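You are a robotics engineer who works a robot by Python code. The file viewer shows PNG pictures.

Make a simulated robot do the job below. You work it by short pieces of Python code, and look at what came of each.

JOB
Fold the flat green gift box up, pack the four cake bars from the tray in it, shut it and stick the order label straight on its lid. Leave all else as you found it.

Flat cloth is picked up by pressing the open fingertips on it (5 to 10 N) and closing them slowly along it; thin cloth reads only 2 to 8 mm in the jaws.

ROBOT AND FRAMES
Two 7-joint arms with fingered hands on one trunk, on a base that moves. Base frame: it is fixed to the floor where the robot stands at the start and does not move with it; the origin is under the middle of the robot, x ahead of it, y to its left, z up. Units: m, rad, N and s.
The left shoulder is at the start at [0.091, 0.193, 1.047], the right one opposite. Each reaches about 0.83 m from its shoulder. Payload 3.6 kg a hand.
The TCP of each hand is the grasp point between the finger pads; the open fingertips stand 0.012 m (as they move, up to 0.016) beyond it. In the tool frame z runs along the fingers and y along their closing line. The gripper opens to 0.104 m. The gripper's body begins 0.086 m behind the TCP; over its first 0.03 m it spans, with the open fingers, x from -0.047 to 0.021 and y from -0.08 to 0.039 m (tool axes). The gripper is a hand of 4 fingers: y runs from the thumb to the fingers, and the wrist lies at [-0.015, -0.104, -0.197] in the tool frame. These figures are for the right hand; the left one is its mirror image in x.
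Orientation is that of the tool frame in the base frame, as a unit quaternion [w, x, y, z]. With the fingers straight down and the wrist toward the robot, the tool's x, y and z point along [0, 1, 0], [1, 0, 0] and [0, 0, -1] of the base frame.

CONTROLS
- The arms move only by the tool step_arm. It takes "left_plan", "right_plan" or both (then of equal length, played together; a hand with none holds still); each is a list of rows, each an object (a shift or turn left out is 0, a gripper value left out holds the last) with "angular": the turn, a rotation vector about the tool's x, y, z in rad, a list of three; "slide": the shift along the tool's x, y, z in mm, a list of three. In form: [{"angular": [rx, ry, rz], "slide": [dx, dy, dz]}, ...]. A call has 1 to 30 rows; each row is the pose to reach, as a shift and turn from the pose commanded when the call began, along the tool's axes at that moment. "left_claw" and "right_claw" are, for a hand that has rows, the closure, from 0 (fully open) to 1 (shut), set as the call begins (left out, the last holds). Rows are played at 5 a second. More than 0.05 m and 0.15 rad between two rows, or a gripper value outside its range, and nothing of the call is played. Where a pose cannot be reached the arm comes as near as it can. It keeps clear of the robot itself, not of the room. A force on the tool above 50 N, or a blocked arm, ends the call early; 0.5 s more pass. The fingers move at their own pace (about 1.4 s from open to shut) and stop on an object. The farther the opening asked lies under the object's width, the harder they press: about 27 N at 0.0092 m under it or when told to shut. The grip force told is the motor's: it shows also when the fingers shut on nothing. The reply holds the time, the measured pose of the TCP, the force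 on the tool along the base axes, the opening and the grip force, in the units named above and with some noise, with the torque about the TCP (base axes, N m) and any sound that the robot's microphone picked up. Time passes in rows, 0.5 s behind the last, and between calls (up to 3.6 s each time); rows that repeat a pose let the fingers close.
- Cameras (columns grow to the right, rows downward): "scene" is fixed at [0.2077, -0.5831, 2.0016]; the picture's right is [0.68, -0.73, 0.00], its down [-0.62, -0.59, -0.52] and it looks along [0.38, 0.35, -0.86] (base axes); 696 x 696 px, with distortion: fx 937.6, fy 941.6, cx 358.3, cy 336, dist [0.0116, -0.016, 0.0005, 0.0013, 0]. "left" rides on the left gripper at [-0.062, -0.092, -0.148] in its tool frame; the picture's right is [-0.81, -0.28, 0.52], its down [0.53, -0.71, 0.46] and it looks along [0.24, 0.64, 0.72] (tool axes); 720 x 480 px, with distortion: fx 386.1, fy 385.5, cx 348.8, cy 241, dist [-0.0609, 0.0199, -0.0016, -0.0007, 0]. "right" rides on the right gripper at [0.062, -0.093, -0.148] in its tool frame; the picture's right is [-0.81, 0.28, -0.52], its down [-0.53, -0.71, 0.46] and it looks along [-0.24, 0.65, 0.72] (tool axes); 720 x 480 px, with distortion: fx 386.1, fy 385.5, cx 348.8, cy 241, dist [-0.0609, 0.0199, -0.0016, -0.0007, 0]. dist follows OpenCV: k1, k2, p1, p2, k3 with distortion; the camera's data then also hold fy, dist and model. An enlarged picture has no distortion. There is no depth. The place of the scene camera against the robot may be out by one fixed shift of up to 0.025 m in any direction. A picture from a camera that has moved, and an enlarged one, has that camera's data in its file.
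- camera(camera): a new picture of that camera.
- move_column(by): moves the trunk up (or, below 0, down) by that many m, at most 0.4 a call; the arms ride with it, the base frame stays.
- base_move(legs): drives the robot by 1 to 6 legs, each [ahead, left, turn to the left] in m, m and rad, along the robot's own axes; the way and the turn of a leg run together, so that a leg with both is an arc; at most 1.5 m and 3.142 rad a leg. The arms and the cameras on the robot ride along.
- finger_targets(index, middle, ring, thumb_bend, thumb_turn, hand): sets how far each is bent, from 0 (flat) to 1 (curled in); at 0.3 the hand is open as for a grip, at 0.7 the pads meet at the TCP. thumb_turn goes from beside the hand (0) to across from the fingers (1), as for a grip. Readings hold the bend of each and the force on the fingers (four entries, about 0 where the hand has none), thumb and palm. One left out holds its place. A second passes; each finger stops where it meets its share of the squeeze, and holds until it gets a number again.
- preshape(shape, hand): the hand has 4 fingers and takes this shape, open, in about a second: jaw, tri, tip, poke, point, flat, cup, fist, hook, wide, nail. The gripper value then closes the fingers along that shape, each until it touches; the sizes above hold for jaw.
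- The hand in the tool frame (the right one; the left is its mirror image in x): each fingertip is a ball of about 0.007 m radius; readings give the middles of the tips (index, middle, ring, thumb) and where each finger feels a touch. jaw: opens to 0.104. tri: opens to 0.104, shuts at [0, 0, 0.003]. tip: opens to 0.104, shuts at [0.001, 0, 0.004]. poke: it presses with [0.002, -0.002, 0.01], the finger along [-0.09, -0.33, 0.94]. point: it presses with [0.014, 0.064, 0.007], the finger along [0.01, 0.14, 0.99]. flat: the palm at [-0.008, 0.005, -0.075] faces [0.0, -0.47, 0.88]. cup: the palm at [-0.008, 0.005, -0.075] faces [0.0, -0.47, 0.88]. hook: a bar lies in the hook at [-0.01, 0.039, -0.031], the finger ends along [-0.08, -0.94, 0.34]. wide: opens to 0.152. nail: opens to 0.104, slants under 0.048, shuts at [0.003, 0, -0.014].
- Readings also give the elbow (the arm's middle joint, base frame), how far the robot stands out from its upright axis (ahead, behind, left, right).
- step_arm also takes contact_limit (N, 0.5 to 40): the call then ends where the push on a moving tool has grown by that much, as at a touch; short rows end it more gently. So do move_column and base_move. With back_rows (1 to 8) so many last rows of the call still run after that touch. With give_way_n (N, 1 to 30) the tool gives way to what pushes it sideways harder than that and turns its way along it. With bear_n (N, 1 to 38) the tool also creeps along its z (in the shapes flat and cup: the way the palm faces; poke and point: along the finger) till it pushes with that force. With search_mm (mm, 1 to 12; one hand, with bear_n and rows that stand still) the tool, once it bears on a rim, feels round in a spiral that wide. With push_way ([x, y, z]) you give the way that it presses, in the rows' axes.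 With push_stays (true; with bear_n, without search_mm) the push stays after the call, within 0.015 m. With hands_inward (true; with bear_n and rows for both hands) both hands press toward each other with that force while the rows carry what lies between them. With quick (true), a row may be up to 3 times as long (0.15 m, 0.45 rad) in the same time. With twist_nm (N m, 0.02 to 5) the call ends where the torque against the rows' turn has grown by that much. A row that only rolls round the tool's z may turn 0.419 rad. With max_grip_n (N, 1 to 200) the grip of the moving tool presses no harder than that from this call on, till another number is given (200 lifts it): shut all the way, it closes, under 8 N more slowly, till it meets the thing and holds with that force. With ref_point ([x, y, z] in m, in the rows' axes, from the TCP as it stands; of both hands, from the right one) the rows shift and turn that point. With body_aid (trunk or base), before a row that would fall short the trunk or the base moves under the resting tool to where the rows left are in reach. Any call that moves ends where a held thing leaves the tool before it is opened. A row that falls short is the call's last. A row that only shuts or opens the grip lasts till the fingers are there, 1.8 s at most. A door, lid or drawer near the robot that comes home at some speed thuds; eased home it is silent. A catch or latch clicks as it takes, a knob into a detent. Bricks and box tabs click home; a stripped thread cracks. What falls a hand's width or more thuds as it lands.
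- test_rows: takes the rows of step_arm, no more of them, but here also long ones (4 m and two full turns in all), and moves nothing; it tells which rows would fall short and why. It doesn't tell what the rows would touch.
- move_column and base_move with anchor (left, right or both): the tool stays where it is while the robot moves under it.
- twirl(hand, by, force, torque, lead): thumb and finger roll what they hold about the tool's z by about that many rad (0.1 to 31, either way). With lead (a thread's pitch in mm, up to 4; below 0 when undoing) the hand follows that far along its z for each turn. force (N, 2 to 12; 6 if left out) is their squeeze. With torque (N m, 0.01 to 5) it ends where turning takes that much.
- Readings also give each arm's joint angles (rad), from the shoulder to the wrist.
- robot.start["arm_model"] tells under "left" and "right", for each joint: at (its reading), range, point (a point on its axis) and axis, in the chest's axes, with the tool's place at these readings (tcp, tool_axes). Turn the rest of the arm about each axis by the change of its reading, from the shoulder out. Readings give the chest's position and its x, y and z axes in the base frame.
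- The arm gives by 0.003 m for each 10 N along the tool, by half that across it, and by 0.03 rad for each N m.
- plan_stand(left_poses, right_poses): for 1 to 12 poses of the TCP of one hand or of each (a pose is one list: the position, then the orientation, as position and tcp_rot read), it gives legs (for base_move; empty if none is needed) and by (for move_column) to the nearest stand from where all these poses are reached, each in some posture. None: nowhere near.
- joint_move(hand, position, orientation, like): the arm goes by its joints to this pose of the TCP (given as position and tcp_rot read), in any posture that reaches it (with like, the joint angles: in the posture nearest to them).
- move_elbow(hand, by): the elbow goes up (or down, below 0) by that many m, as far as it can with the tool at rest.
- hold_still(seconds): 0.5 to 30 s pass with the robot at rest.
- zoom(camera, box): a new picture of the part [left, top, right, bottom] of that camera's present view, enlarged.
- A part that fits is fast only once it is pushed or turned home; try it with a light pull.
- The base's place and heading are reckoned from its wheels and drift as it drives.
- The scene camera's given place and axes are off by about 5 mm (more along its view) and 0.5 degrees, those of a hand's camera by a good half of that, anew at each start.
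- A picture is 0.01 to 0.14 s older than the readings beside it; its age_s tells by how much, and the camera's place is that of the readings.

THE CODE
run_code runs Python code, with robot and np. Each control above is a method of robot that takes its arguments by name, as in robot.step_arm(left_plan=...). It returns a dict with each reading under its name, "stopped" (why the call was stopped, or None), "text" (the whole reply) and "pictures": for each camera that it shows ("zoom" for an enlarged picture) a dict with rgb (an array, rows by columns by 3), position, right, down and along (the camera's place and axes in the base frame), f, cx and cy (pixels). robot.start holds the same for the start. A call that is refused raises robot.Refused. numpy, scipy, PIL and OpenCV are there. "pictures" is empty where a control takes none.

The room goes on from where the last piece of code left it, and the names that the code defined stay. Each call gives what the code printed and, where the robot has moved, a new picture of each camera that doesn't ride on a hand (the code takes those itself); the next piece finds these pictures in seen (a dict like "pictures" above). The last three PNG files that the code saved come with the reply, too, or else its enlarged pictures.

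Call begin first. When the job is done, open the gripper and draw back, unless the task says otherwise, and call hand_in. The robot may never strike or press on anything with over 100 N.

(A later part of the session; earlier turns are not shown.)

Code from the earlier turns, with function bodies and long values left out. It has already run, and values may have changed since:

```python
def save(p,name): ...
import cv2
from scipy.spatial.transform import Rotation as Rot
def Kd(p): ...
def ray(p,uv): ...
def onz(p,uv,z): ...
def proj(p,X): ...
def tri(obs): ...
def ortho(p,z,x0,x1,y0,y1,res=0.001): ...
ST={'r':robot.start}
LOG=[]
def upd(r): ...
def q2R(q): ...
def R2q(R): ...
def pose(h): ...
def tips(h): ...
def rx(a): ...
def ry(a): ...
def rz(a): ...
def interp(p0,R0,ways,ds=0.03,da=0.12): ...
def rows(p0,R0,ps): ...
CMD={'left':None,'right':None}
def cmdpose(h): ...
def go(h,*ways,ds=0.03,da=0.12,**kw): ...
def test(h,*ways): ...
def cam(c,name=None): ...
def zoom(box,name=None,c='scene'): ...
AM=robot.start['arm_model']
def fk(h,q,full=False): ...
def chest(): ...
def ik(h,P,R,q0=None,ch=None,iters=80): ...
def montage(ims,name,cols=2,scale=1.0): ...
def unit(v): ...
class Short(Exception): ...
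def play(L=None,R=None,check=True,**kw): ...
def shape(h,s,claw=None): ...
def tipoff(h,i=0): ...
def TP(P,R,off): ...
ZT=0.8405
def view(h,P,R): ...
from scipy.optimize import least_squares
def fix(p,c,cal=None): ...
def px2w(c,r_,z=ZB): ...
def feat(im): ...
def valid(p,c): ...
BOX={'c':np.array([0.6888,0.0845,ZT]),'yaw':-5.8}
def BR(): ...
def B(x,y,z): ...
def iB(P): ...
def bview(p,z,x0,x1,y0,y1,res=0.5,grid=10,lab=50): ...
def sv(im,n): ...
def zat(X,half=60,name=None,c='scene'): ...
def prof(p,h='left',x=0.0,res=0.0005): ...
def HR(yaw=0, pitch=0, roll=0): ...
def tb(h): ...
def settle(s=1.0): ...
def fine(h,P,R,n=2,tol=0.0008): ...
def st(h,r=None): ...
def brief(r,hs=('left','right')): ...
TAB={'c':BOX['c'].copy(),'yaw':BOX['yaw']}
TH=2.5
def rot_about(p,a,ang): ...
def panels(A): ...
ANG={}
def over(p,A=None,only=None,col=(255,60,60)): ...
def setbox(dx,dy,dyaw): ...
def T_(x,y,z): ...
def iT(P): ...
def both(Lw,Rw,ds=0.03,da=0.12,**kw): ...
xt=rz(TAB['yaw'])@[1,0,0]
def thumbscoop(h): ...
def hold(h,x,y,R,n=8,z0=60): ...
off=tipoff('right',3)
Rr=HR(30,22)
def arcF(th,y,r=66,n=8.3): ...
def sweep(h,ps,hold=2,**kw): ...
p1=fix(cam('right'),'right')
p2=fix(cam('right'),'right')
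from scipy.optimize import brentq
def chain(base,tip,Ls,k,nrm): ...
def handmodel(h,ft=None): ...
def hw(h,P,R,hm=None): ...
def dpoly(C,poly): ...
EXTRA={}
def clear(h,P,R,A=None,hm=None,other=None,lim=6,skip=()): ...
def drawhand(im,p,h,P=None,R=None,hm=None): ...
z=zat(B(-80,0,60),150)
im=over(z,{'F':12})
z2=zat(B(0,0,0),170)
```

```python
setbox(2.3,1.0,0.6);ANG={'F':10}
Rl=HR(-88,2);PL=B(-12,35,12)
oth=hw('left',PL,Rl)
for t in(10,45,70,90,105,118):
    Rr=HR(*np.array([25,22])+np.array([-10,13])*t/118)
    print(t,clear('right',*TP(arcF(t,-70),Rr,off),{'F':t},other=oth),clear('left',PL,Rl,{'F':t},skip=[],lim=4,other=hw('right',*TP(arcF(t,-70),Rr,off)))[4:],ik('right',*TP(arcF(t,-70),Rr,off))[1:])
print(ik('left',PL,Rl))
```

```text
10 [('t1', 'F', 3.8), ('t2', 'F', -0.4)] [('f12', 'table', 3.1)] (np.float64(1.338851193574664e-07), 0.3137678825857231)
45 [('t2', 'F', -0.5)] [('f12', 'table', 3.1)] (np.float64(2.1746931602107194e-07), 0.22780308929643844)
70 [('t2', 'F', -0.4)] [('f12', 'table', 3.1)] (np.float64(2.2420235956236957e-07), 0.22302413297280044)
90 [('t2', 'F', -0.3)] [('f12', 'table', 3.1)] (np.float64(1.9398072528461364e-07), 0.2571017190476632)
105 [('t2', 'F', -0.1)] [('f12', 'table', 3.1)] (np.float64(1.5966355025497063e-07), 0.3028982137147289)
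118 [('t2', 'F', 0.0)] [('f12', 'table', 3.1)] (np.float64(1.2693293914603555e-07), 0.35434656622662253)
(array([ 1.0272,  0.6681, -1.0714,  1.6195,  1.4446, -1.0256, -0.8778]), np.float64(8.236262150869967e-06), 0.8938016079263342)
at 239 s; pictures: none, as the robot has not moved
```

```python
go('left',(B(15,20,35),HR(-60,2)),quiet=True)
hold('left',-12,35,Rl,n=14,z0=35)
def RF(t): return HR(25-10*t/118,22+13*t/118)
go('right',TP(arcF(0,-70),RF(0),off),quiet=True)
for a,b in((0,40),(40,70),(70,95)):
    sweep('right',[TP(arcF(t,-70),RF(t),off) for t in np.linspace(a,b,7)])
st('left')
z1=zat(B(-70,30,40),110)
for t in(88,80,72,64): sweep('right',[TP(arcF(t,-70),RF(t),off)],hold=1)
sweep('right',[TP(arcF(t,-70),RF(t),off) for t in(55,45)],quiet=True)
z2=zat(B(-70,30,40),110)
montage([over(z1,{'F':95},['F','EFl','EFr','base','slotl-1']),over(z2,{'F':67},['F','EFl','EFr','base','slotl-1'])],'m.png')
```

```text
left tcp [-10.9  36.5  12.4] tips [[-15.4, -23.0, 11.3], [2.4, -23.3, 10.7], [18.1, -22.3, 14.0], [-12.3, 96.4, 9.5]] touch [None, [0.4, -26.5, 3.6], None, [-15.2, 99.9, 3.3]] F [-1.   2.7 12.3] ff [0.0, 5.9, 0.0, 0.0, 8.3, 0.0]
   t 246.2 stopped: None {'left_still pressing with': 14}
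  off right [ 0.0012 -0.0022 -0.0042] ang 0.2
right tcp [-97.3 -61.6  33.2] tips [[-127.0, -67.5, 82.5], [-123.4, -81.6, 81.4], [-123.2, -98.1, 85.7], [-129.2, -72.7, 32.2]] touch [None, None, None, [-124.8, -72.7, 37.2]] F [-1.1 -1.4 -5.1] ff [0.0, 0.1, 0.0, 0.1, 4.4, 0.1]
   t 250.7 stopped: None {'left_still pressing with': 14}
  off right [ 0.0012 -0.0018 -0.0038] ang 0.6
right tcp [-71.5 -62.6  58.6] tips [[-104.0, -67.8, 106.1], [-101.1, -82.1, 104.9], [-101.9, -98.7, 108.9], [-103.8, -72.0, 55.7]] touch [None, None, None, [-97.1, -72.0, 54.7]] F [-2.5 -1.3 -3. ] ff [0.1, 0.1, 0.0, 0.1, 3.9, 0.0]
   t 253.2 stopped: None {'left_still pressing with': 14}
right tcp [-45.7 -63.5  68.7] tips [[-80.7, -68.2, 114.5], [-78.1, -82.6, 113.3], [-79.7, -99.1, 117.0], [-78.1, -71.8, 64.1]] touch [None, None, None, [-68.6, -73.2, 60.9]] F [-3.3 -0.7 -1.4] ff [0.0, 0.1, 0.0, 0.0, 3.0, 0.0]
   t 256.1 stopped: None {'left_still pressing with': 14}
left tcp [-9.8 32.3 12.7] tips [[-14.2, -27.3, 11.4], [2.4, -25.8, 10.8], [19.3, -26.5, 14.3], [-11.1, 90.5, 10.4]] touch [None, [-0.3, -29.4, 2.0], None, [-13.9, 96.8, 2.4]] F [ 0.9  0.5 13.7] ff [0.0, 4.3, 0.0, 0.0, 9.3, 0.1]
  off right [-0.0003 -0.0026 -0.003 ] ang 0.6
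right tcp [-52.9 -64.3  67. ] tips [[-87.2, -69.2, 113.3], [-84.6, -83.5, 112.1], [-86.0, -100.1, 115.8], [-84.7, -71.8, 64.3]] touch [None, None, None, [-75.2, -73.1, 61.0]] F [-1.2 -0.3 -0.8] ff [0.0, 0.1, 0.0, 0.1, 1.8, 0.0]
   t 258.2 stopped: None {'left_still pressing with': 14}
right tcp [-60.5 -62.3  67.9] tips [[-94.1, -68.0, 114.7], [-91.1, -82.3, 113.4], [-92.0, -98.8, 117.2], [-91.7, -71.9, 65.7]] touch [None, None, None, [-82.9, -71.7, 61.4]] F [-1.6  0.1 -0.8] ff [0.0, 0.1, 0.1, 0.0, 1.0, 0.0]
   t 259.7 stopped: None {'left_still pressing with': 14}
right tcp [-70.7 -61.9  64.7] tips [[-103.5, -67.4, 112.1], [-100.4, -81.7, 110.9], [-101.1, -98.2, 114.8], [-101.9, -71.7, 63.1]] touch [None, None, None, [-94.9, -71.1, 65.7]] F [-0.6  0.  -0.1] ff [0.1, 0.0, 0.0, 0.1, 0.4, 0.1]
   t 261.1 stopped: None {'left_still pressing with': 14}
right tcp [-80.5 -58.5  58.6] tips [[-112.6, -64.2, 106.4], [-109.4, -78.4, 105.2], [-109.9, -94.9, 109.2], [-111.6, -68.6, 57.4]] touch None F [0.1 0.8 0.3] ff [0.0, 0.1, 0.0, 0.1, 0.0, 0.0]
   t 262.4 stopped: None {'left_still pressing with': 14}
at 265 s; pictures: scene, m.png
```

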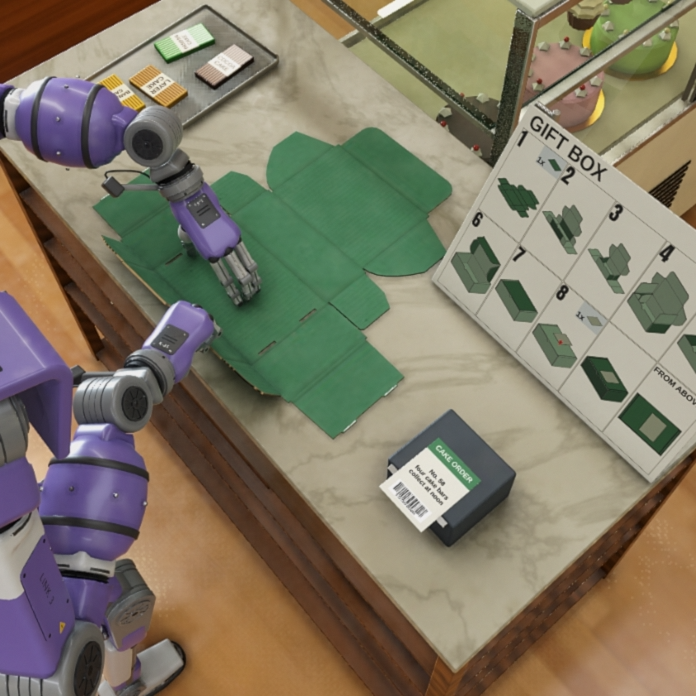

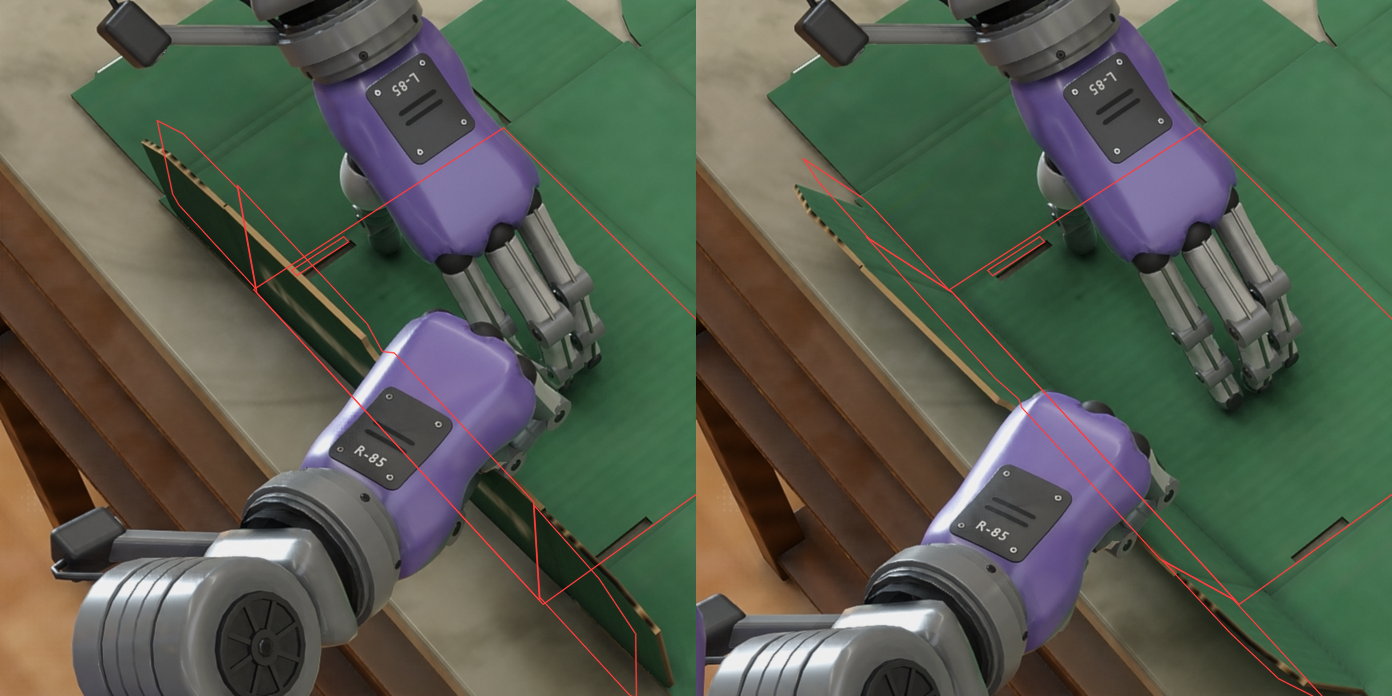

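```python
def ptf(A):
    g=lambda k:A.get(k,0);zc=TH/2;T={'base':np.eye(4)}
    T['F']=rot_about((-73.5,0,zc),(0,1,0),g('F'));T['K']=rot_about((73.5,0,zc),(0,-1,0),g('K'))
    T['Lid']=T['K']@rot_about((152,0,zc),(0,-1,0),g('Lid'));T['T']=T['Lid']@rot_about((295,0,zc),(0,-1,0),g('T'))
    for s,n in((1,'l'),(-1,'r')):
        T['EF'+n]=T['F']@rot_about((0,s*109.5,zc),(s,0,0),g('EF'+n));T['EK'+n]=T['K']@rot_about((0,s*109.5,zc),(s,0,0),g('EK'+n))
        T['O'+n]=rot_about((0,s*112,zc),(s,0,0),g('O'+n));T['S'+n]=T['O'+n]@rot_about((0,s*190.5,zc),(s,0,0),g('S'+n));T['I'+n]=T['S'+n]@rot_about((0,s*196.5,zc),(s,0,0),g('I'+n))
        T['D'+n]=T['Lid']@rot_about((0,s*102,zc),(s,0,0),g('D'+n))
    return T
def pp(n,x,y,out=0,A=None):
    # point of a panel (flat coordinates); out>0 is off its outer face
    return (ptf(ANG if A is None else A)[n]@[x,y,TH/2-out,1])[:3]
def fit(obs,free,A0=None,apply=False,box=True):
    A0=dict(ANG if A0 is None else A0)
    def res(v):
        A=dict(A0);A.update({k:v[3+i] for i,k in enumerate(free)});e=[]
        for p,uv,n,x,y in obs:
            q=pp(n,x,y,-TH/2 if n=='base' else 0,A);q=rz(v[2])@q+[v[0],v[1],0]
            W=B(*q);e+=list((proj(p,W)[0]-uv)*((W-p['position'])@p['along'])/p['f']*1000)
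        return np.r_[e,np.array(v[:3])*(0.01 if box else 100)]
    s=least_squares(res,[0,0,0]+[A0.get(k,0) for k in free])
    print('box',np.round(s.x[:3],1),{k:round(float(s.x[3+i]),1) for i,k in enumerate(free)},'res mm',np.round(s.fun[:-3],1))
    if apply: setbox(*s.x[:3]);ANG.update({k:float(s.x[3+i]) for i,k in enumerate(free)})
    return s.x
fit([(z1,(350,243),'base',-24,106.5),(z1,(646,521),'base',-24,-106.5),(z1,(144,142),'EFl',-133,178.5),(z1,(226,207),'F',-151.5,109.5),(z1,(662,630),'EFr',-133,-178.5),(z1,(72,95),'Il',-68,272)],['F'],{'F':90})
fit([(z2,(350,243),'base',-24,106.5),(z2,(649,521),'base',-24,-106.5),(z2,(100,186),'EFl',-133,178.5),(z2,(164,265),'F',-151.5,109.5),(z2,(72,95),'Il',-68,272)],['F'],{'F':60},apply=True)
z=zat(B(0,0,0),190);sv(over(z),'a.png')
```

```text
box [ 6.4 -2.1  3.1] {'F': 87.2} res mm [ 0.6 -0.2  1.2 -0.2  0.1 -0.5  0.2 -0.9 -1.2  0.8 -1.1  1. ]
box [ 6.3 -2.1  2.8] {'F': 58.4} res mm [ 0.9 -0.4 -0.5  0.1 -0.4 -0.3  0.4  0.4 -0.4  0.3]
at 267 s; pictures: a.png
```

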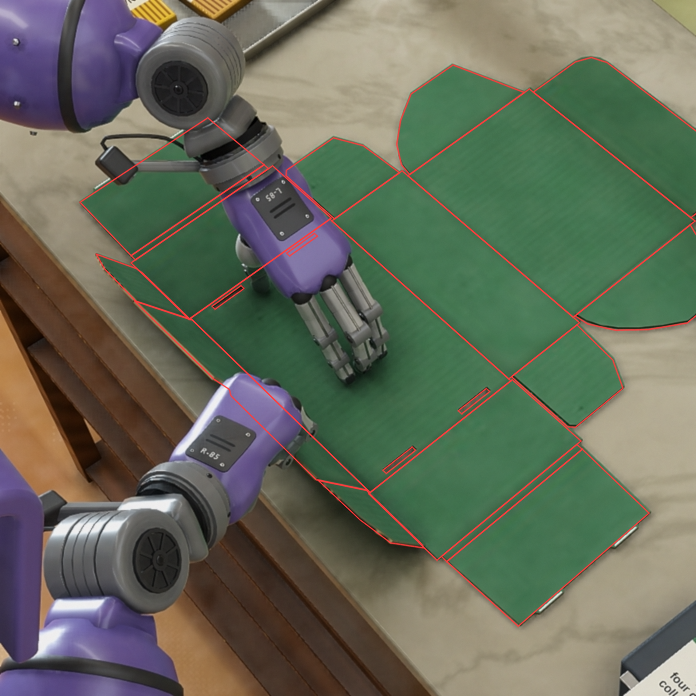

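```python
p,R=pose('left');r=play(L=[(p,R@Rot.from_euler('x',0,degrees=True).as_matrix())]*6,bear_n=20,push_stays=True)
def RF(t): return HR(20-10*t/118,25+15*t/118)
Y=-45
for t in(50,90,105,118):
    print(t,clear('right',*TP(arcF(t,Y),RF(t),off),{'F':t},lim=10),[c for c in clear('left',*pose('left'),{'F':t},lim=10,other=hw('right',*TP(arcF(t,Y),RF(t),off))) if c[1] not in('base','table')],ik('right',*TP(arcF(t,Y),RF(t),off))[1:])
```

```text
left tcp [-14.8  37.   12.6] tips [[-22.4, -22.3, 11.1], [-4.9, -22.2, 10.3], [11.1, -23.3, 14.0], [-13.7, 95.5, 10.0]] touch [None, [-7.8, -25.8, 2.9], None, [-17.4, 102.6, 2.6]] F [ 1.4  1.2 18.9] ff [0.0, 6.3, 0.0, 0.1, 13.5, 0.0]
   t 270.6 stopped: None {'left_still pressing with': 20}
50 [('t2', 'F', -0.2)] [] (np.float64(2.2016231808487034e-07), 0.2717757021510856)
90 [('t2', 'F', 0.2)] [] (np.float64(1.8926817524743081e-07), 0.31564816179426725)
105 [('t2', 'F', 0.4)] [] (np.float64(1.5010206320068854e-07), 0.3657700359481284)
118 [('t2', 'F', 0.5)] [('f00', 'F', 4.6), ('t0', 'F', 3.6), ('t1', 'F', 8.5)] (np.float64(1.0922171448139313e-07), 0.42161823297060286)
at 271 s; pictures: scene
```

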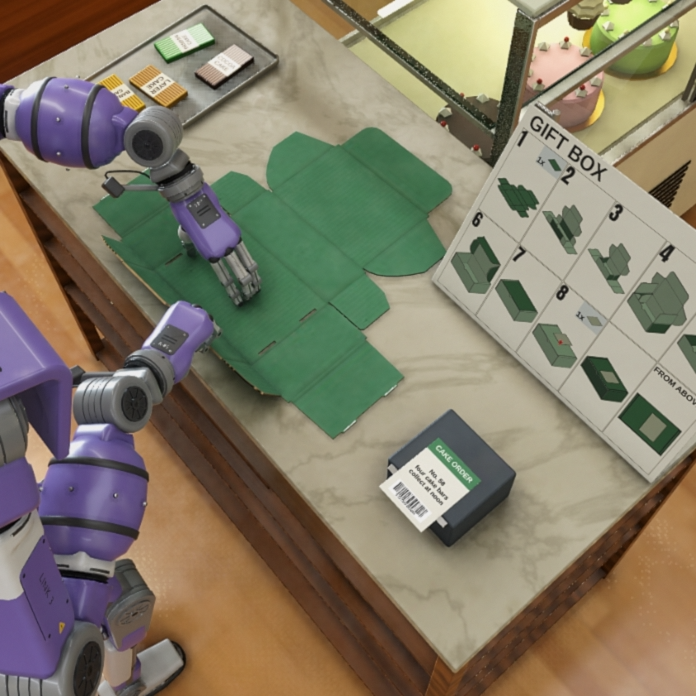

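```python
go('right',TP(arcF(45,Y),RF(45),off),quiet=True);fine('right',*TP(arcF(45,Y),RF(45),off))
sweep('right',[TP(arcF(t,Y,n=9),RF(t),off) for t in np.linspace(50,112,14)])
z1=zat(B(-70,0,40),120)
sweep('right',[TP(arcF(t,Y,n=9),RF(t),off) for t in np.linspace(105,60,8)])
z2=zat(B(-70,0,40),120)
sel=['F','EFl','EFr','base','slotl-1','slotr-1','Il']
montage([over(z1,{'F':112},sel),over(z2,{'F':83},sel)],'m.png')
```

```text
right tcp [-27.5 -42.2  72.2] tips [[-67.7, -44.7, 113.7], [-66.5, -59.3, 112.1], [-70.1, -75.6, 114.8], [-60.5, -46.1, 64.8]] touch [None, None, None, [-50.0, -47.5, 62.3]] F [-3.3  0.  -0.2] ff [0.0, 0.0, 0.0, 0.0, 3.1, 0.0]
   t 280.0 stopped: None {'left_still pressing with': 20}
right tcp [-83.4 -39.9  57.6] tips [[-118.4, -43.9, 103.5], [-116.2, -58.3, 102.1], [-118.3, -74.8, 105.7], [-115.0, -47.1, 54.9]] touch None F [-0.1 -0.3  0.1] ff [0.0, 0.0, 0.0, 0.0, 0.1, 0.0]
   t 283.2 stopped: None {'left_still pressing with': 20}
at 284 s; pictures: scene, m.png
```

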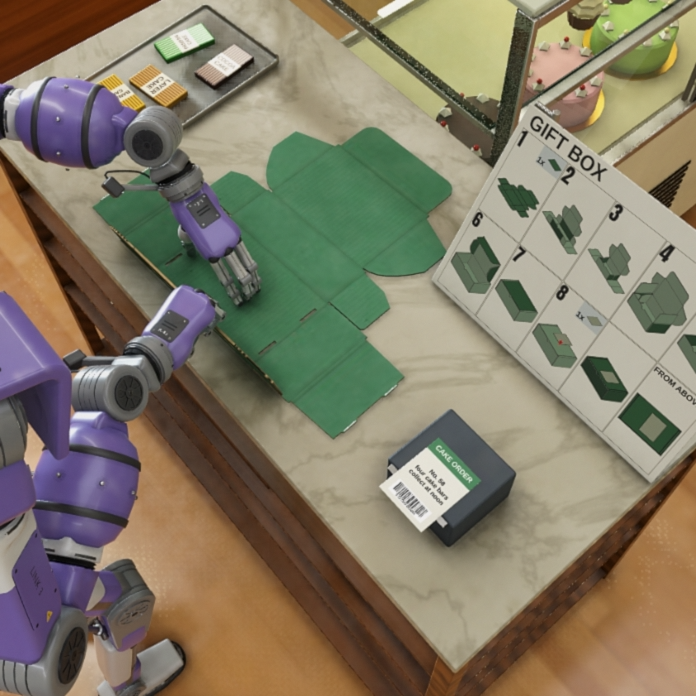

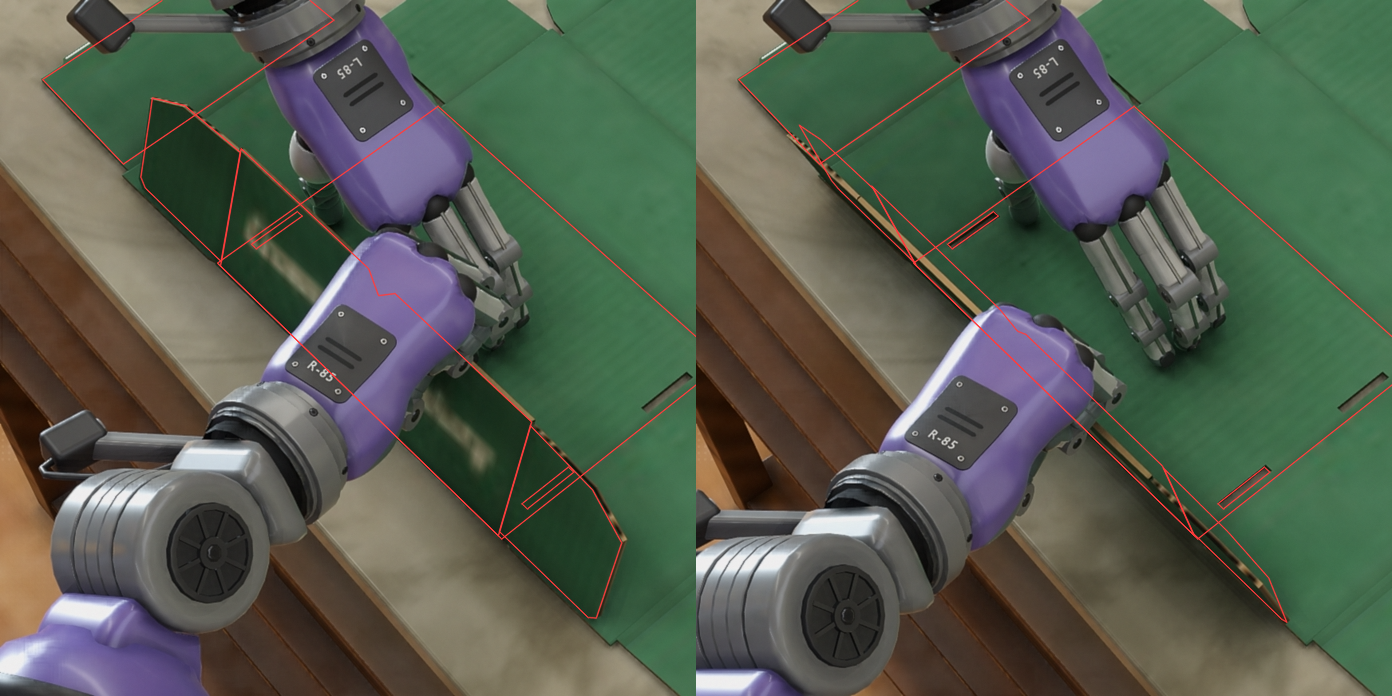

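```python
fit([(z2,(92,135),'EFl',-133,178.5),(z2,(163,197),'F',-151.5,109.5),(z2,(455,477),'F',-151.5,-109.5)],['F'],{'F':80},box=False)
sweep('right',[TP(arcF(t,Y,n=9),RF(t),off) for t in np.linspace(65,111,8)],hold=0)
for s in(1,2,4,8):
    r=settle(s);print(r['time'],r['right_mean force'],r['right_finger forces'],tb('right')[3])
sweep('right',[TP(arcF(t,Y,n=9),RF(t),off) for t in np.linspace(105,60,8)])
z1=zat(B(-70,0,40),120);settle(10)
z2=zat(B(-70,0,40),120)
montage([over(z1,{'F':83},sel),over(z2,{'F':83},sel)],'m.png')
```

```text
box [-0. -0.  0.] {'F': 77.0} res mm [ 0.7 -1.  -0.1 -0.1 -1.   0.3]
right tcp [-27.6 -39.8  74.1] tips [[-68.0, -42.2, 115.4], [-66.8, -56.8, 113.9], [-70.4, -73.1, 116.7], [-60.0, -44.5, 66.2]] touch [None, None, None, [-49.8, -45.9, 63.8]] F [-2.4  0.3 -0.1] ff [0.0, 0.0, 0.1, 0.0, 4.1, 0.1]
   t 288.4 stopped: None {'left_still pressing with': 20}
289.7 [-2.72, -0.19, -0.14] [0.0, 0.0, 0.1, 0.0, 3.8, 0.0] [-59.7 -44.6  66. ]
292.1 [-1.96, 0.17, -0.12] [0.0, 0.0, 0.0, 0.1, 2.8, 0.0] [-59.3 -43.9  66.7]
296.4 [-1.95, 0.15, -0.22] [0.1, 0.0, 0.0, 0.0, 3.0, 0.1] [-59.3 -43.8  66.7]
304.7 [-2.01, 0.22, -0.23] [0.1, 0.0, 0.1, 0.0, 2.9, 0.1] [-59.3 -43.8  66.7]
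right tcp [-83.1 -39.2  57. ] tips [[-118.2, -42.5, 102.8], [-116.2, -56.9, 101.6], [-118.4, -73.4, 105.4], [-114.9, -46.2, 53.7]] touch None F [-0.1  0.2  0.2] ff [0.0, 0.0, 0.0, 0.0, 0.1, 0.0]
   t 307.9 stopped: None {'left_still pressing with': 20}
at 320 s; pictures: scene, m.png
```

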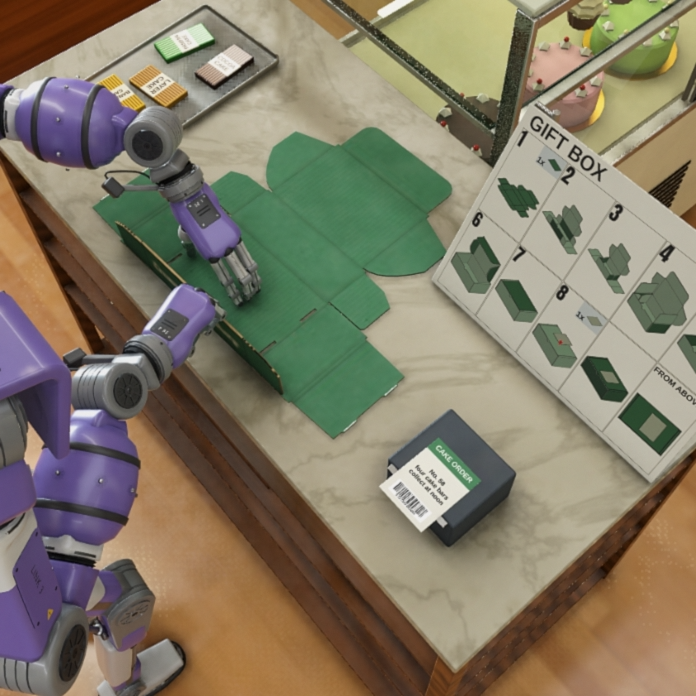

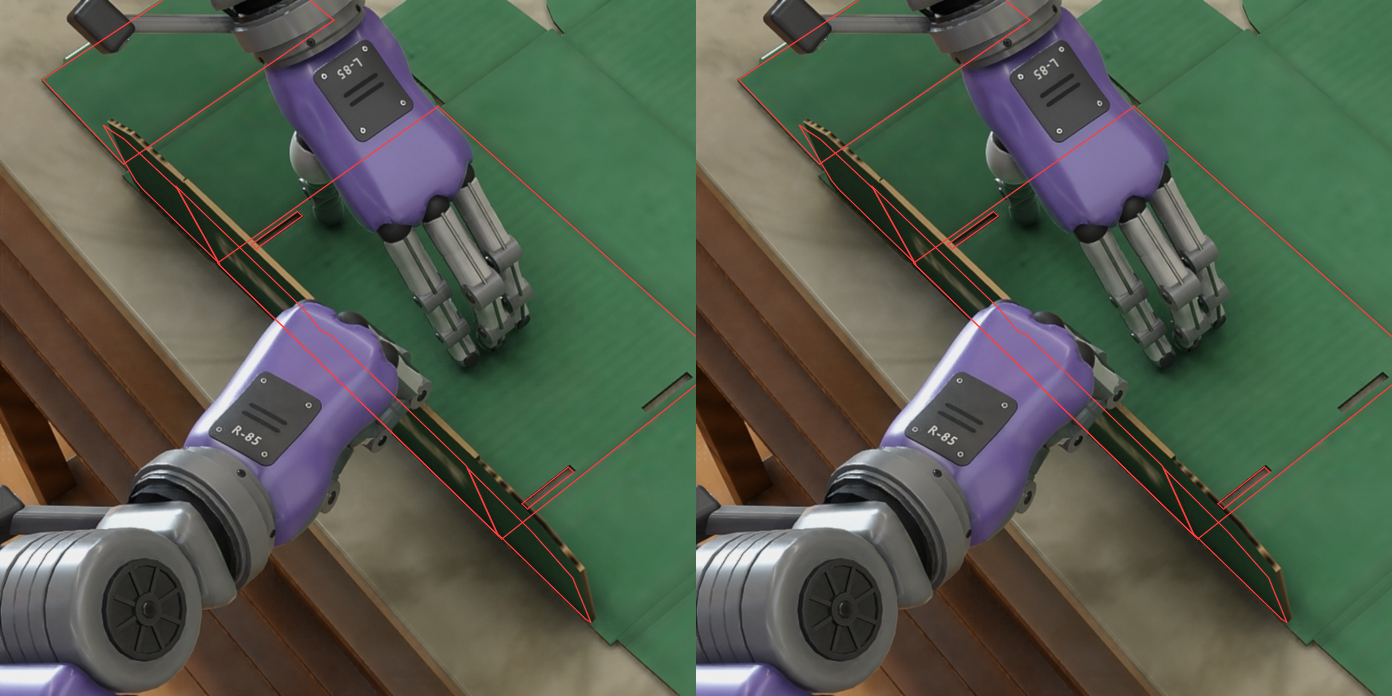

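```python
ANG['F']=87
go('right',TP(B(-125,-200,70),HR(30,20),off),(B(-90,-330,150),HR(40,10)),quiet=True)
print('box in table frame',iT(BOX['c']),BOX['yaw']-TAB['yaw'])
dy=TAB['yaw']-BOX['yaw']
for roll in(12,-12):
    R=HR(-87+dy,1,roll);print(roll,clear('left',B(-58,0,20),R,lim=8))
```

```text
box in table frame [-40.2949   0.3516   0.    ] 3.2498596759271234
12 [('f02', 'base', 7.2), ('f00', 'F', -9.4), ('f01', 'F', -7.0), ('f02', 'F', -1.8), ('f10', 'F', 7.3), ('t0', 'F', -12.6), ('t1', 'F', -6.9), ('t2', 'F', 1.6)]
-12 [('f12', 'base', 5.2), ('f22', 'base', 5.4), ('f01', 'F', 4.0), ('f02', 'F', 1.3), ('t2', 'F', 6.8), ('f12', 'table', 7.7), ('f22', 'table', 7.9)]
at 325 s; pictures: scene
```

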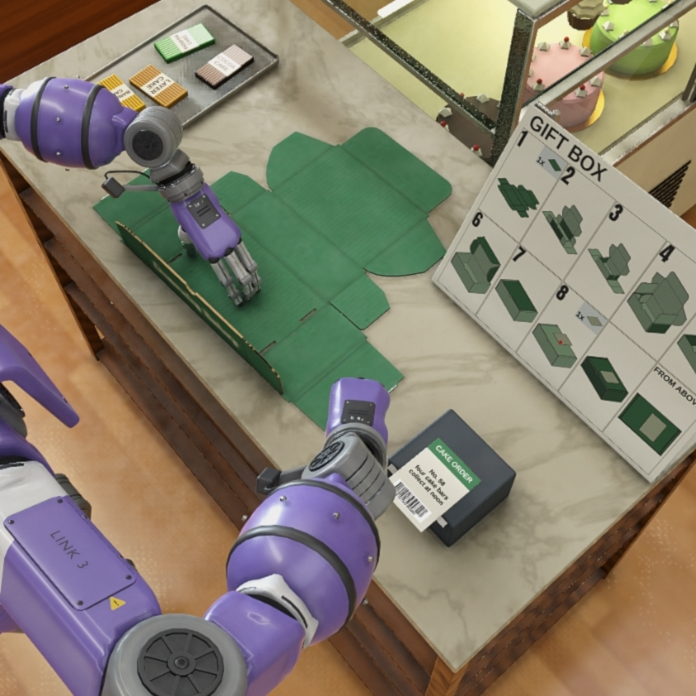

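```python
R=HR(-87+dy,1,-12)
p,Rm=pose('left');go('left',(p+[0,0,0.015],Rm),(B(-45,0,22),R),quiet=True)
oi=tipoff('left',0);p,_=pose('left');tx=iT(tips('left')[[0,3]])[:,0];print(tx)
tgt=-126-73.5+1.25+7.3
d=(tx.mean()-tgt)/1000
go('left',(p-xt*d,R),ds=0.006)
z=zat(B(-80,0,0),200);sv(bview(z,2.5,-220,300,-300,300,res=0.6),'a.png')
```

```text
[-84.7291 -86.9667]
  off left [ 0.0035 -0.0036 -0.0021] ang 2.1
left tcp [-142.9    2.7   13.3] tips [[-149.4, -55.0, 14.9], [-132.2, -57.8, 9.7], [-115.4, -56.7, 10.1], [-144.2, 62.2, 8.5]] touch [[-152.7, -56.8, 12.5], [-128.7, -60.3, 2.6], None, [-145.8, 61.8, 4.1]] F [ 6.4  0.8 16.4] ff [4.1, 13.4, 0.0, 0.0, 2.8, 0.0]
   t 331.9 stopped: None
at 332 s; pictures: scene, a.png
```

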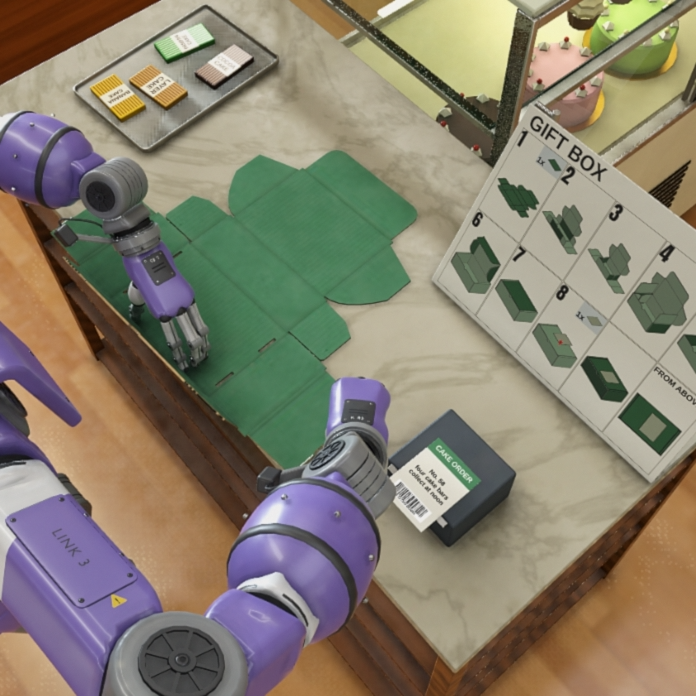

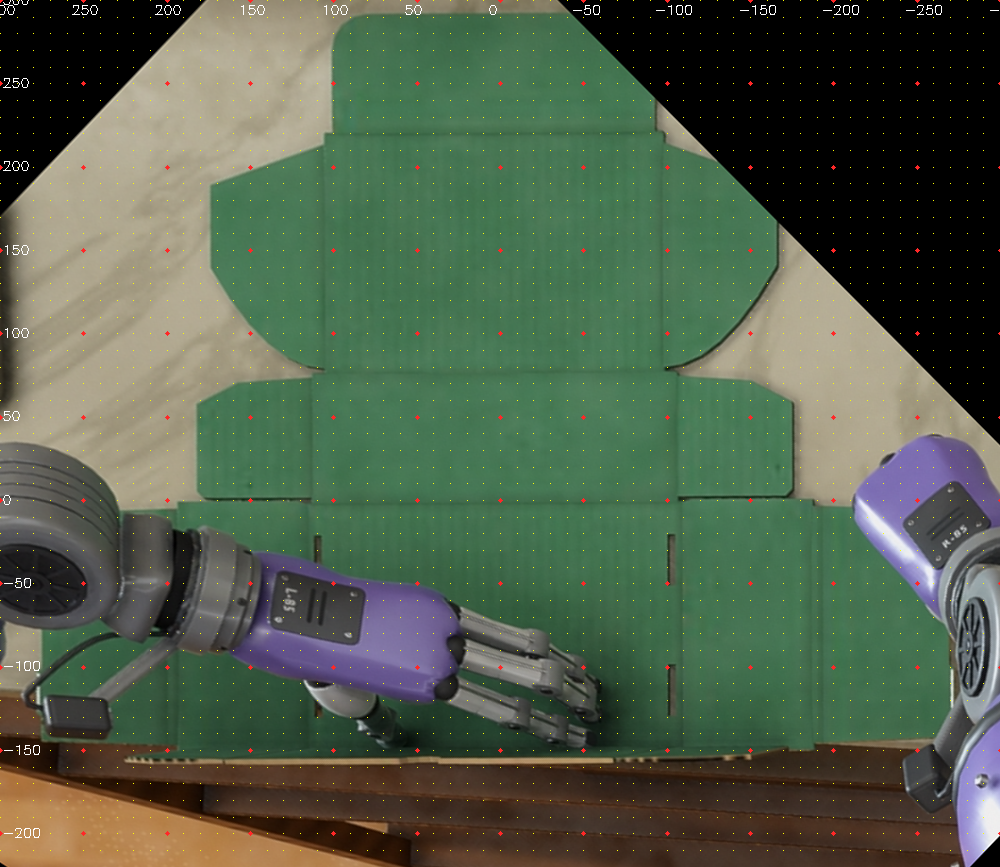

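```python
setbox(-74.5,3,0.35)
DIRTY={'left':True,'right':True}
def sync(*hs,s=0.7):
    settle(s)
    for h in hs or('left','right'):
        if np.linalg.norm(ST['r'][h+'_mean force'])<1.5: CMD[h]=pose(h);DIRTY[h]=False
def _play0(L=None,R=None,quiet=False,**kw):
    plans={h:list(ps) for h,ps in(('left',L),('right',R)) if ps is not None}
    n=max(len(v) for v in plans.values())
    for h in plans: plans[h]+= [plans[h][-1]]*(n-len(plans[h]))
    for i in range(0,n,30):
        a=dict(kw)
        for h in plans: a[h+'_plan']=rows(*cmdpose(h),plans[h][i:i+30])
        r=upd(robot.step_arm(**a)); LOG.append(r['text'])
        short=[k for k in r if 'out of reach' in k]
        for h in plans:
            tp,tR=plans[h][i:i+30][-1];mp,mR=pose(h)
            ok=(not r['stopped']) and not short and 'bear_n' not in kw and 'give_way_n' not in kw
            CMD[h]=(np.array(tp),tR) if ok else None
            if not ok: DIRTY[h]=True
            if np.linalg.norm(mp-tp)>0.004 and ok: print('  off',h,np.round((mp-tp)@BR()*1000,1),'ang',np.round(np.degrees(Rot.from_matrix(tR.T@mR).magnitude()),1))
        if short: print(short,[r[k] for k in short])
        if r['stopped'] or short: break
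    if not quiet: brief(r,plans.keys())
    elif r['stopped'] and 'contact_limit' not in kw: print('STOPPED',r['stopped'])
    snd=[k+': '+str(r[k]) for k in r if 'sound' in k or 'heard' in k]
    if snd: print('SOUND',snd)
    return r
def rel(h,d,n=None,**kw):
    p,R=cmdpose(h);return go(h,(p+BR()@np.array(d)/1000.,R),**kw)
def release(h,d=(0,0,25)):
    rel(h,d,quiet=True,ds=0.01);sync(h)
def fine(h,P,R):
    sync(h);play(**{h[0].upper():[(np.array(P),R)]*2},quiet=True,check=False)
def hold(h,x,y,R,n=8,z0=60):
    go(h,(B(x,y,z0),R),(B(x,y,22),R),quiet=True)
    go(h,(B(x,y,4),R),ds=0.002,contact_limit=3,quiet=True)
    return play(**{h[0].upper():[cmdpose(h)]*8},bear_n=n,push_stays=True)
CMD['left']=None;release('left',(8,0,20));sync('right')
dy=TAB['yaw']-BOX['yaw'];R=HR(-87+dy,1,-12)
go('left',(B(-50,0,24),R));sync('left')
p,_=pose('left');tx=iT(tips('left')[[0,3]])[:,0];print(tx)
d=(tx.mean()-tgt)/1000
go('left',(p-xt*d,R),ds=0.004)
rel('left',(15,0,5),quiet=True)
z=zat(B(0,0,0),200);sv(bview(z,2.5,-150,300,-300,300,res=0.6),'a.png')
```

```text
off left [-2.9  2.8 -6.5] ang 1.9
left tcp [-50.7  -0.7  25.7] tips [[-58.8, -58.2, 25.4], [-40.9, -59.8, 20.3], [-24.8, -60.7, 20.3], [-49.6, 59.4, 24.1]] touch None F [ 0.5  0.4 -0.9] ff [0.0, 0.0, 0.0, 0.0, 0.0, 0.1]
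   t 336.6 stopped: None 
[-169.6286 -168.3544]
left tcp [-73.2   2.   23.5] tips [[-81.1, -55.6, 22.8], [-63.1, -57.1, 17.9], [-47.1, -58.0, 18.0], [-72.3, 62.0, 22.1]] touch [[-86.2, -56.5, 21.4], None, None, None] F [ 0.3 -0.5  0.1] ff [0.3, 0.1, 0.0, 0.1, 0.1, 0.1]
   t 339.6 stopped: None
at 342 s; pictures: scene, a.png
```

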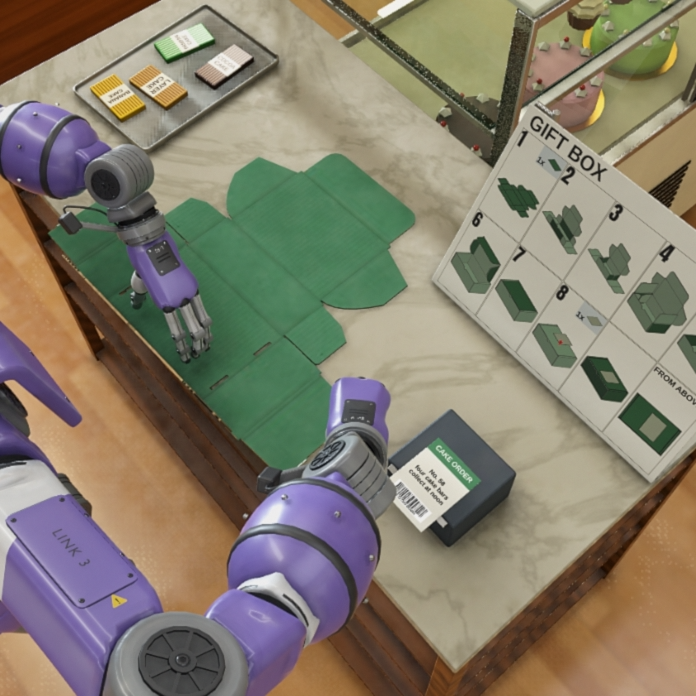

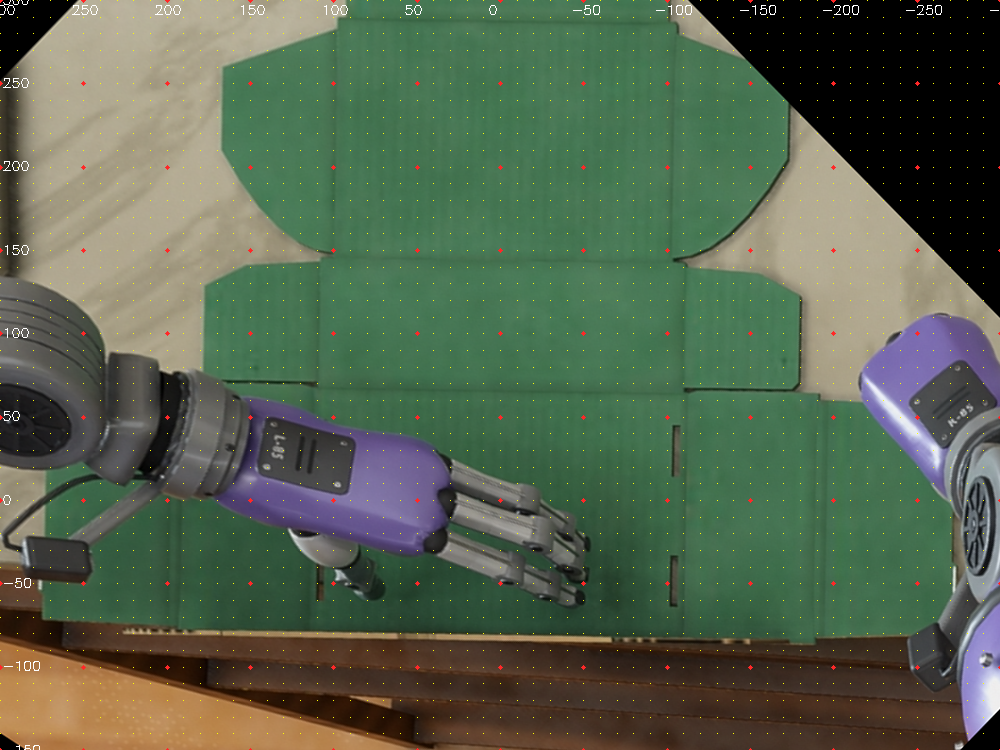

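```python
setbox(-7.5,1.2,-1.0)
sv(over(z),'a.png')
print('box in table frame',iT(BOX['c']),BOX['yaw']-TAB['yaw'])
go('right',(B(-20,-330,170),HR(45,0)),quiet=True)
shape('right','jaw');r=upd(robot.finger_targets(hand='right',index=0.25,middle=0.25,ring=0.25,thumb_bend=0.3,thumb_turn=0.0));sync();print(ST['r']['right_fingertips'])
def RK(phi,al,dip=0):
    f=np.radians(phi);M=np.c_[[np.cos(f),0,np.sin(f)],[np.sin(f),0,-np.cos(f)],[0,1,0]]
    return BR()@M@ry(-dip)@rx(-al) if False else BR()@M@ry(-dip)@rx(al)
oi=tipoff('right',0)
PRN=np.array([[-100,-345],[45,-345],[45,-480],[-100,-480]])
for k in [(371,78),(116,283),(379,561),(638,341)]: pass
for al in(10,20,30):
    P,R=TP(B(135,-98,24),RK(10,al),oi);C,rr,N=hw('right',P,R)
    print(al,'z',{g:(round((C[:,2]-rr)[N==g].min()),round((C[:,2]+rr)[N==g].max())) for g in('f00','f01','f02','f10','f11','f21','palm')},ik('right',P,R))
pz=zat(T_(-40,-410,50),90,'b.png')
```

```text
box in table frame [-122.4057   -0.15      0.    ] 2.5998596759271235
right jaw [[0.0056, 0.056, 0.0047], [-0.011, 0.0507, 0.0054], [-0.0269, 0.0485, 0.002], [0.0002, -0.0579, 0.0028]] [0.32, 0.36, 0.38, 0.34, 0.98]
[[0.0065, 0.0637, 0.0], [-0.0111, 0.0674, 0.0028], [-0.0279, 0.0665, -0.0021], [0.0954, -0.0446, -0.0464]]
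10 z {'f00': (18, 51), 'f01': (15, 34), 'f02': (16, 31), 'f10': (3, 45), 'f11': (3, 20), 'f21': (7, 26), 'palm': (29, 124)} (array([-1.1319,  2.2854,  0.8031,  1.7084,  2.8423, -0.5136,  1.2295]), np.float64(0.0986322741610398), 0.020000000000000018)
20 z {'f00': (10, 36), 'f01': (11, 28), 'f02': (13, 31), 'f10': (-5, 30), 'f11': (-4, 18), 'f21': (2, 19), 'palm': (13, 100)} (array([-1.1319,  2.2029,  0.8367,  1.7355,  2.8423, -0.5862,  1.206 ]), np.float64(0.1409772314755613), 0.020000000000000018)
30 z {'f00': (3, 21), 'f01': (4, 26), 'f02': (10, 31), 'f10': (-11, 15), 'f11': (-11, 16), 'f21': (-5, 16), 'palm': (-3, 74)} (array([-1.1319,  2.1277,  0.8622,  1.7607,  2.8423, -0.6542,  1.1868]), np.float64(0.18492545904502583), 0.020000000000000018)
at 350 s; pictures: scene, a.png, b.png
```

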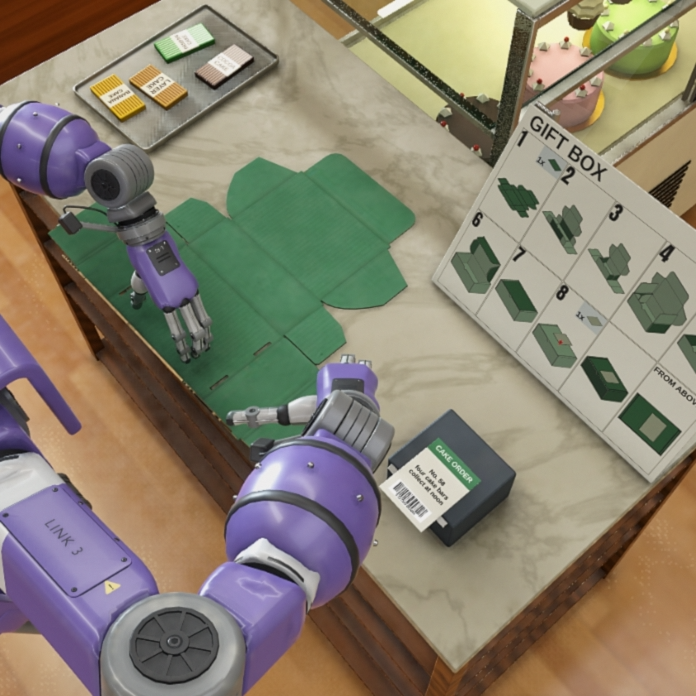

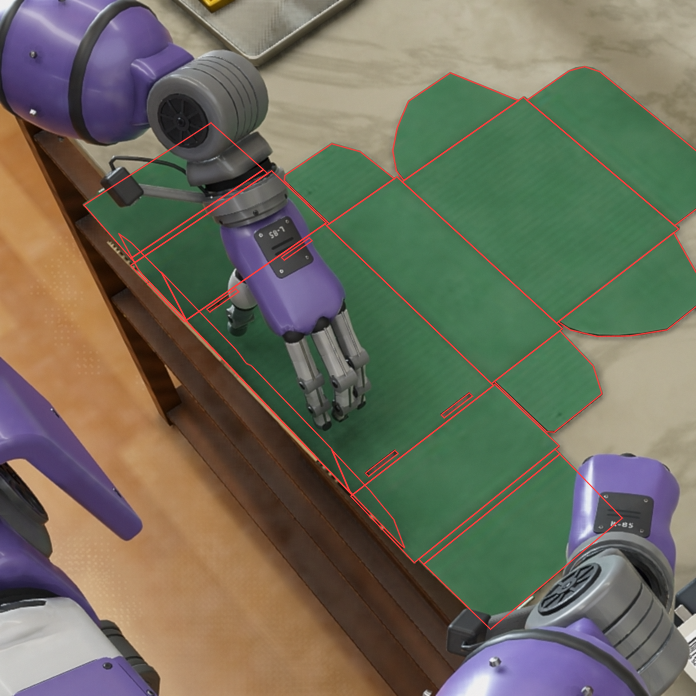

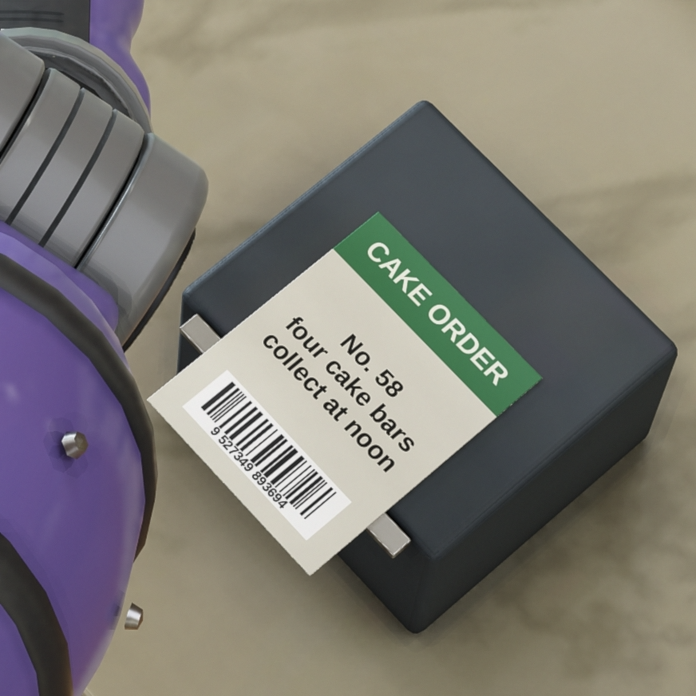

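```python
rng=np.random.default_rng(0)
def elbow(h,q,ch=None):
    cp,cR=ch if ch is not None else chest();return cp+cR@fk(h,q,True)[2][3]
def ikall(h,P,R,n=16,show=True):
    rg=np.array(AM[h]['range']);out=[]
    for k in range(n):
        q0=None if k==0 else rg[:,0]+(rg[:,1]-rg[:,0])*rng.uniform(0.15,0.85,7)
        q,e,m=ik(h,P,R,q0)
        if e<1e-3 and all(np.abs(q-o[0]).max()>0.7 for o in out): out.append((q,m))
    if show:
        for q,m in out: print('   ',np.round(q,2),'margin %.2f'%m,'elbow',np.round(iB(elbow(h,q))))
    return out
print(ST['r']['right_joint angles'])
for phi in(15,45,80):
    print(phi);ikall('right',*TP(B(*pp('K',135,-98,8.3,{'K':phi+5})),RK(phi,10),oi))
z=zat(B(-70,30,40),130);sv(over(z,{'F':80},['F','EFl','EFr','base','slotl-1','slotr-1','Il']),'a.png')
# printer: find the height at which its top is a rectangle above its foot
top=[(421,100),(183,296),(430,556),(677,351)]
foot=onz(pz,(416,634),ZT);o,v=ray(pz,(430,556));t=((foot-o)[:2]@v[:2])/(v[:2]@v[:2]);hz=(o+v*t)[2];print('printer top',hz-ZT,[np.round(iT(onz(pz,u,hz))) for u in top])
```

```text
[0.344, 1.805, -0.408, 2.152, 1.939, -0.552, -0.567]
15
    [ 0.75  0.55 -0.52  1.26  1.8  -1.23  1.33] margin 0.77 elbow [-203. -359.  188.]
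    [ 1.61 -0.31  2.18  1.26  2.19  1.83 -2.98] margin 0.02 elbow [ -43. -144.  329.]
    [ 0.79  0.61 -0.65  1.26 -1.23  1.16 -1.84] margin 0.85 elbow [-198. -373.  201.]
    [ 1.73  0.62 -2.45  1.26 -2.65 -0.83  0.39] margin 0.12 elbow [ -86. -382.  365.]
    [ 1.66 -0.27  2.29  1.26 -1.05 -1.78  0.12] margin 0.13 elbow [ -38. -154.  341.]
45
    [ 0.44  0.47 -0.22  1.51  1.7  -1.13  0.87] margin 0.87 elbow [-276. -342.  151.]
    [ 1.58  0.85 -2.22  1.51  0.61  0.64  2.77] margin 0.23 elbow [-137. -431.  344.]
    [ 0.47  0.56 -0.35  1.51 -1.32  1.03 -2.29] margin 0.71 elbow [-272. -364.  165.]
    [ 1.71 -0.26  2.45  1.51 -0.95 -1.83 -0.57] margin 0.11 elbow [ -34. -155.  353.]
    [ 1.6   0.83 -2.26  1.51 -2.49 -0.65 -0.4 ] margin 0.31 elbow [-133. -428.  347.]
    [ 1.75 -0.2   2.55  1.51  2.1   1.77  2.53] margin 0.02 elbow [ -30. -171.  365.]
80
    [ 0.25  0.29 -0.    1.5   1.83 -1.17  0.06] margin 0.69 elbow [-327. -293.  125.]
    [ 0.98  0.94 -1.56  1.5   0.4   0.71  2.16] margin 0.84 elbow [-217. -443.  263.]
    [ 1.27  0.9  -2.01  1.5  -2.37 -0.82 -1.22] margin 0.49 elbow [-177. -438.  294.]
printer top 0.07310193761784767 [array([  30., -366.,   73.]), array([ -77., -368.,   73.]), array([ -76., -482.,   73.]), array([  30., -484.,   73.])]
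at 352 s; pictures: a.png
```

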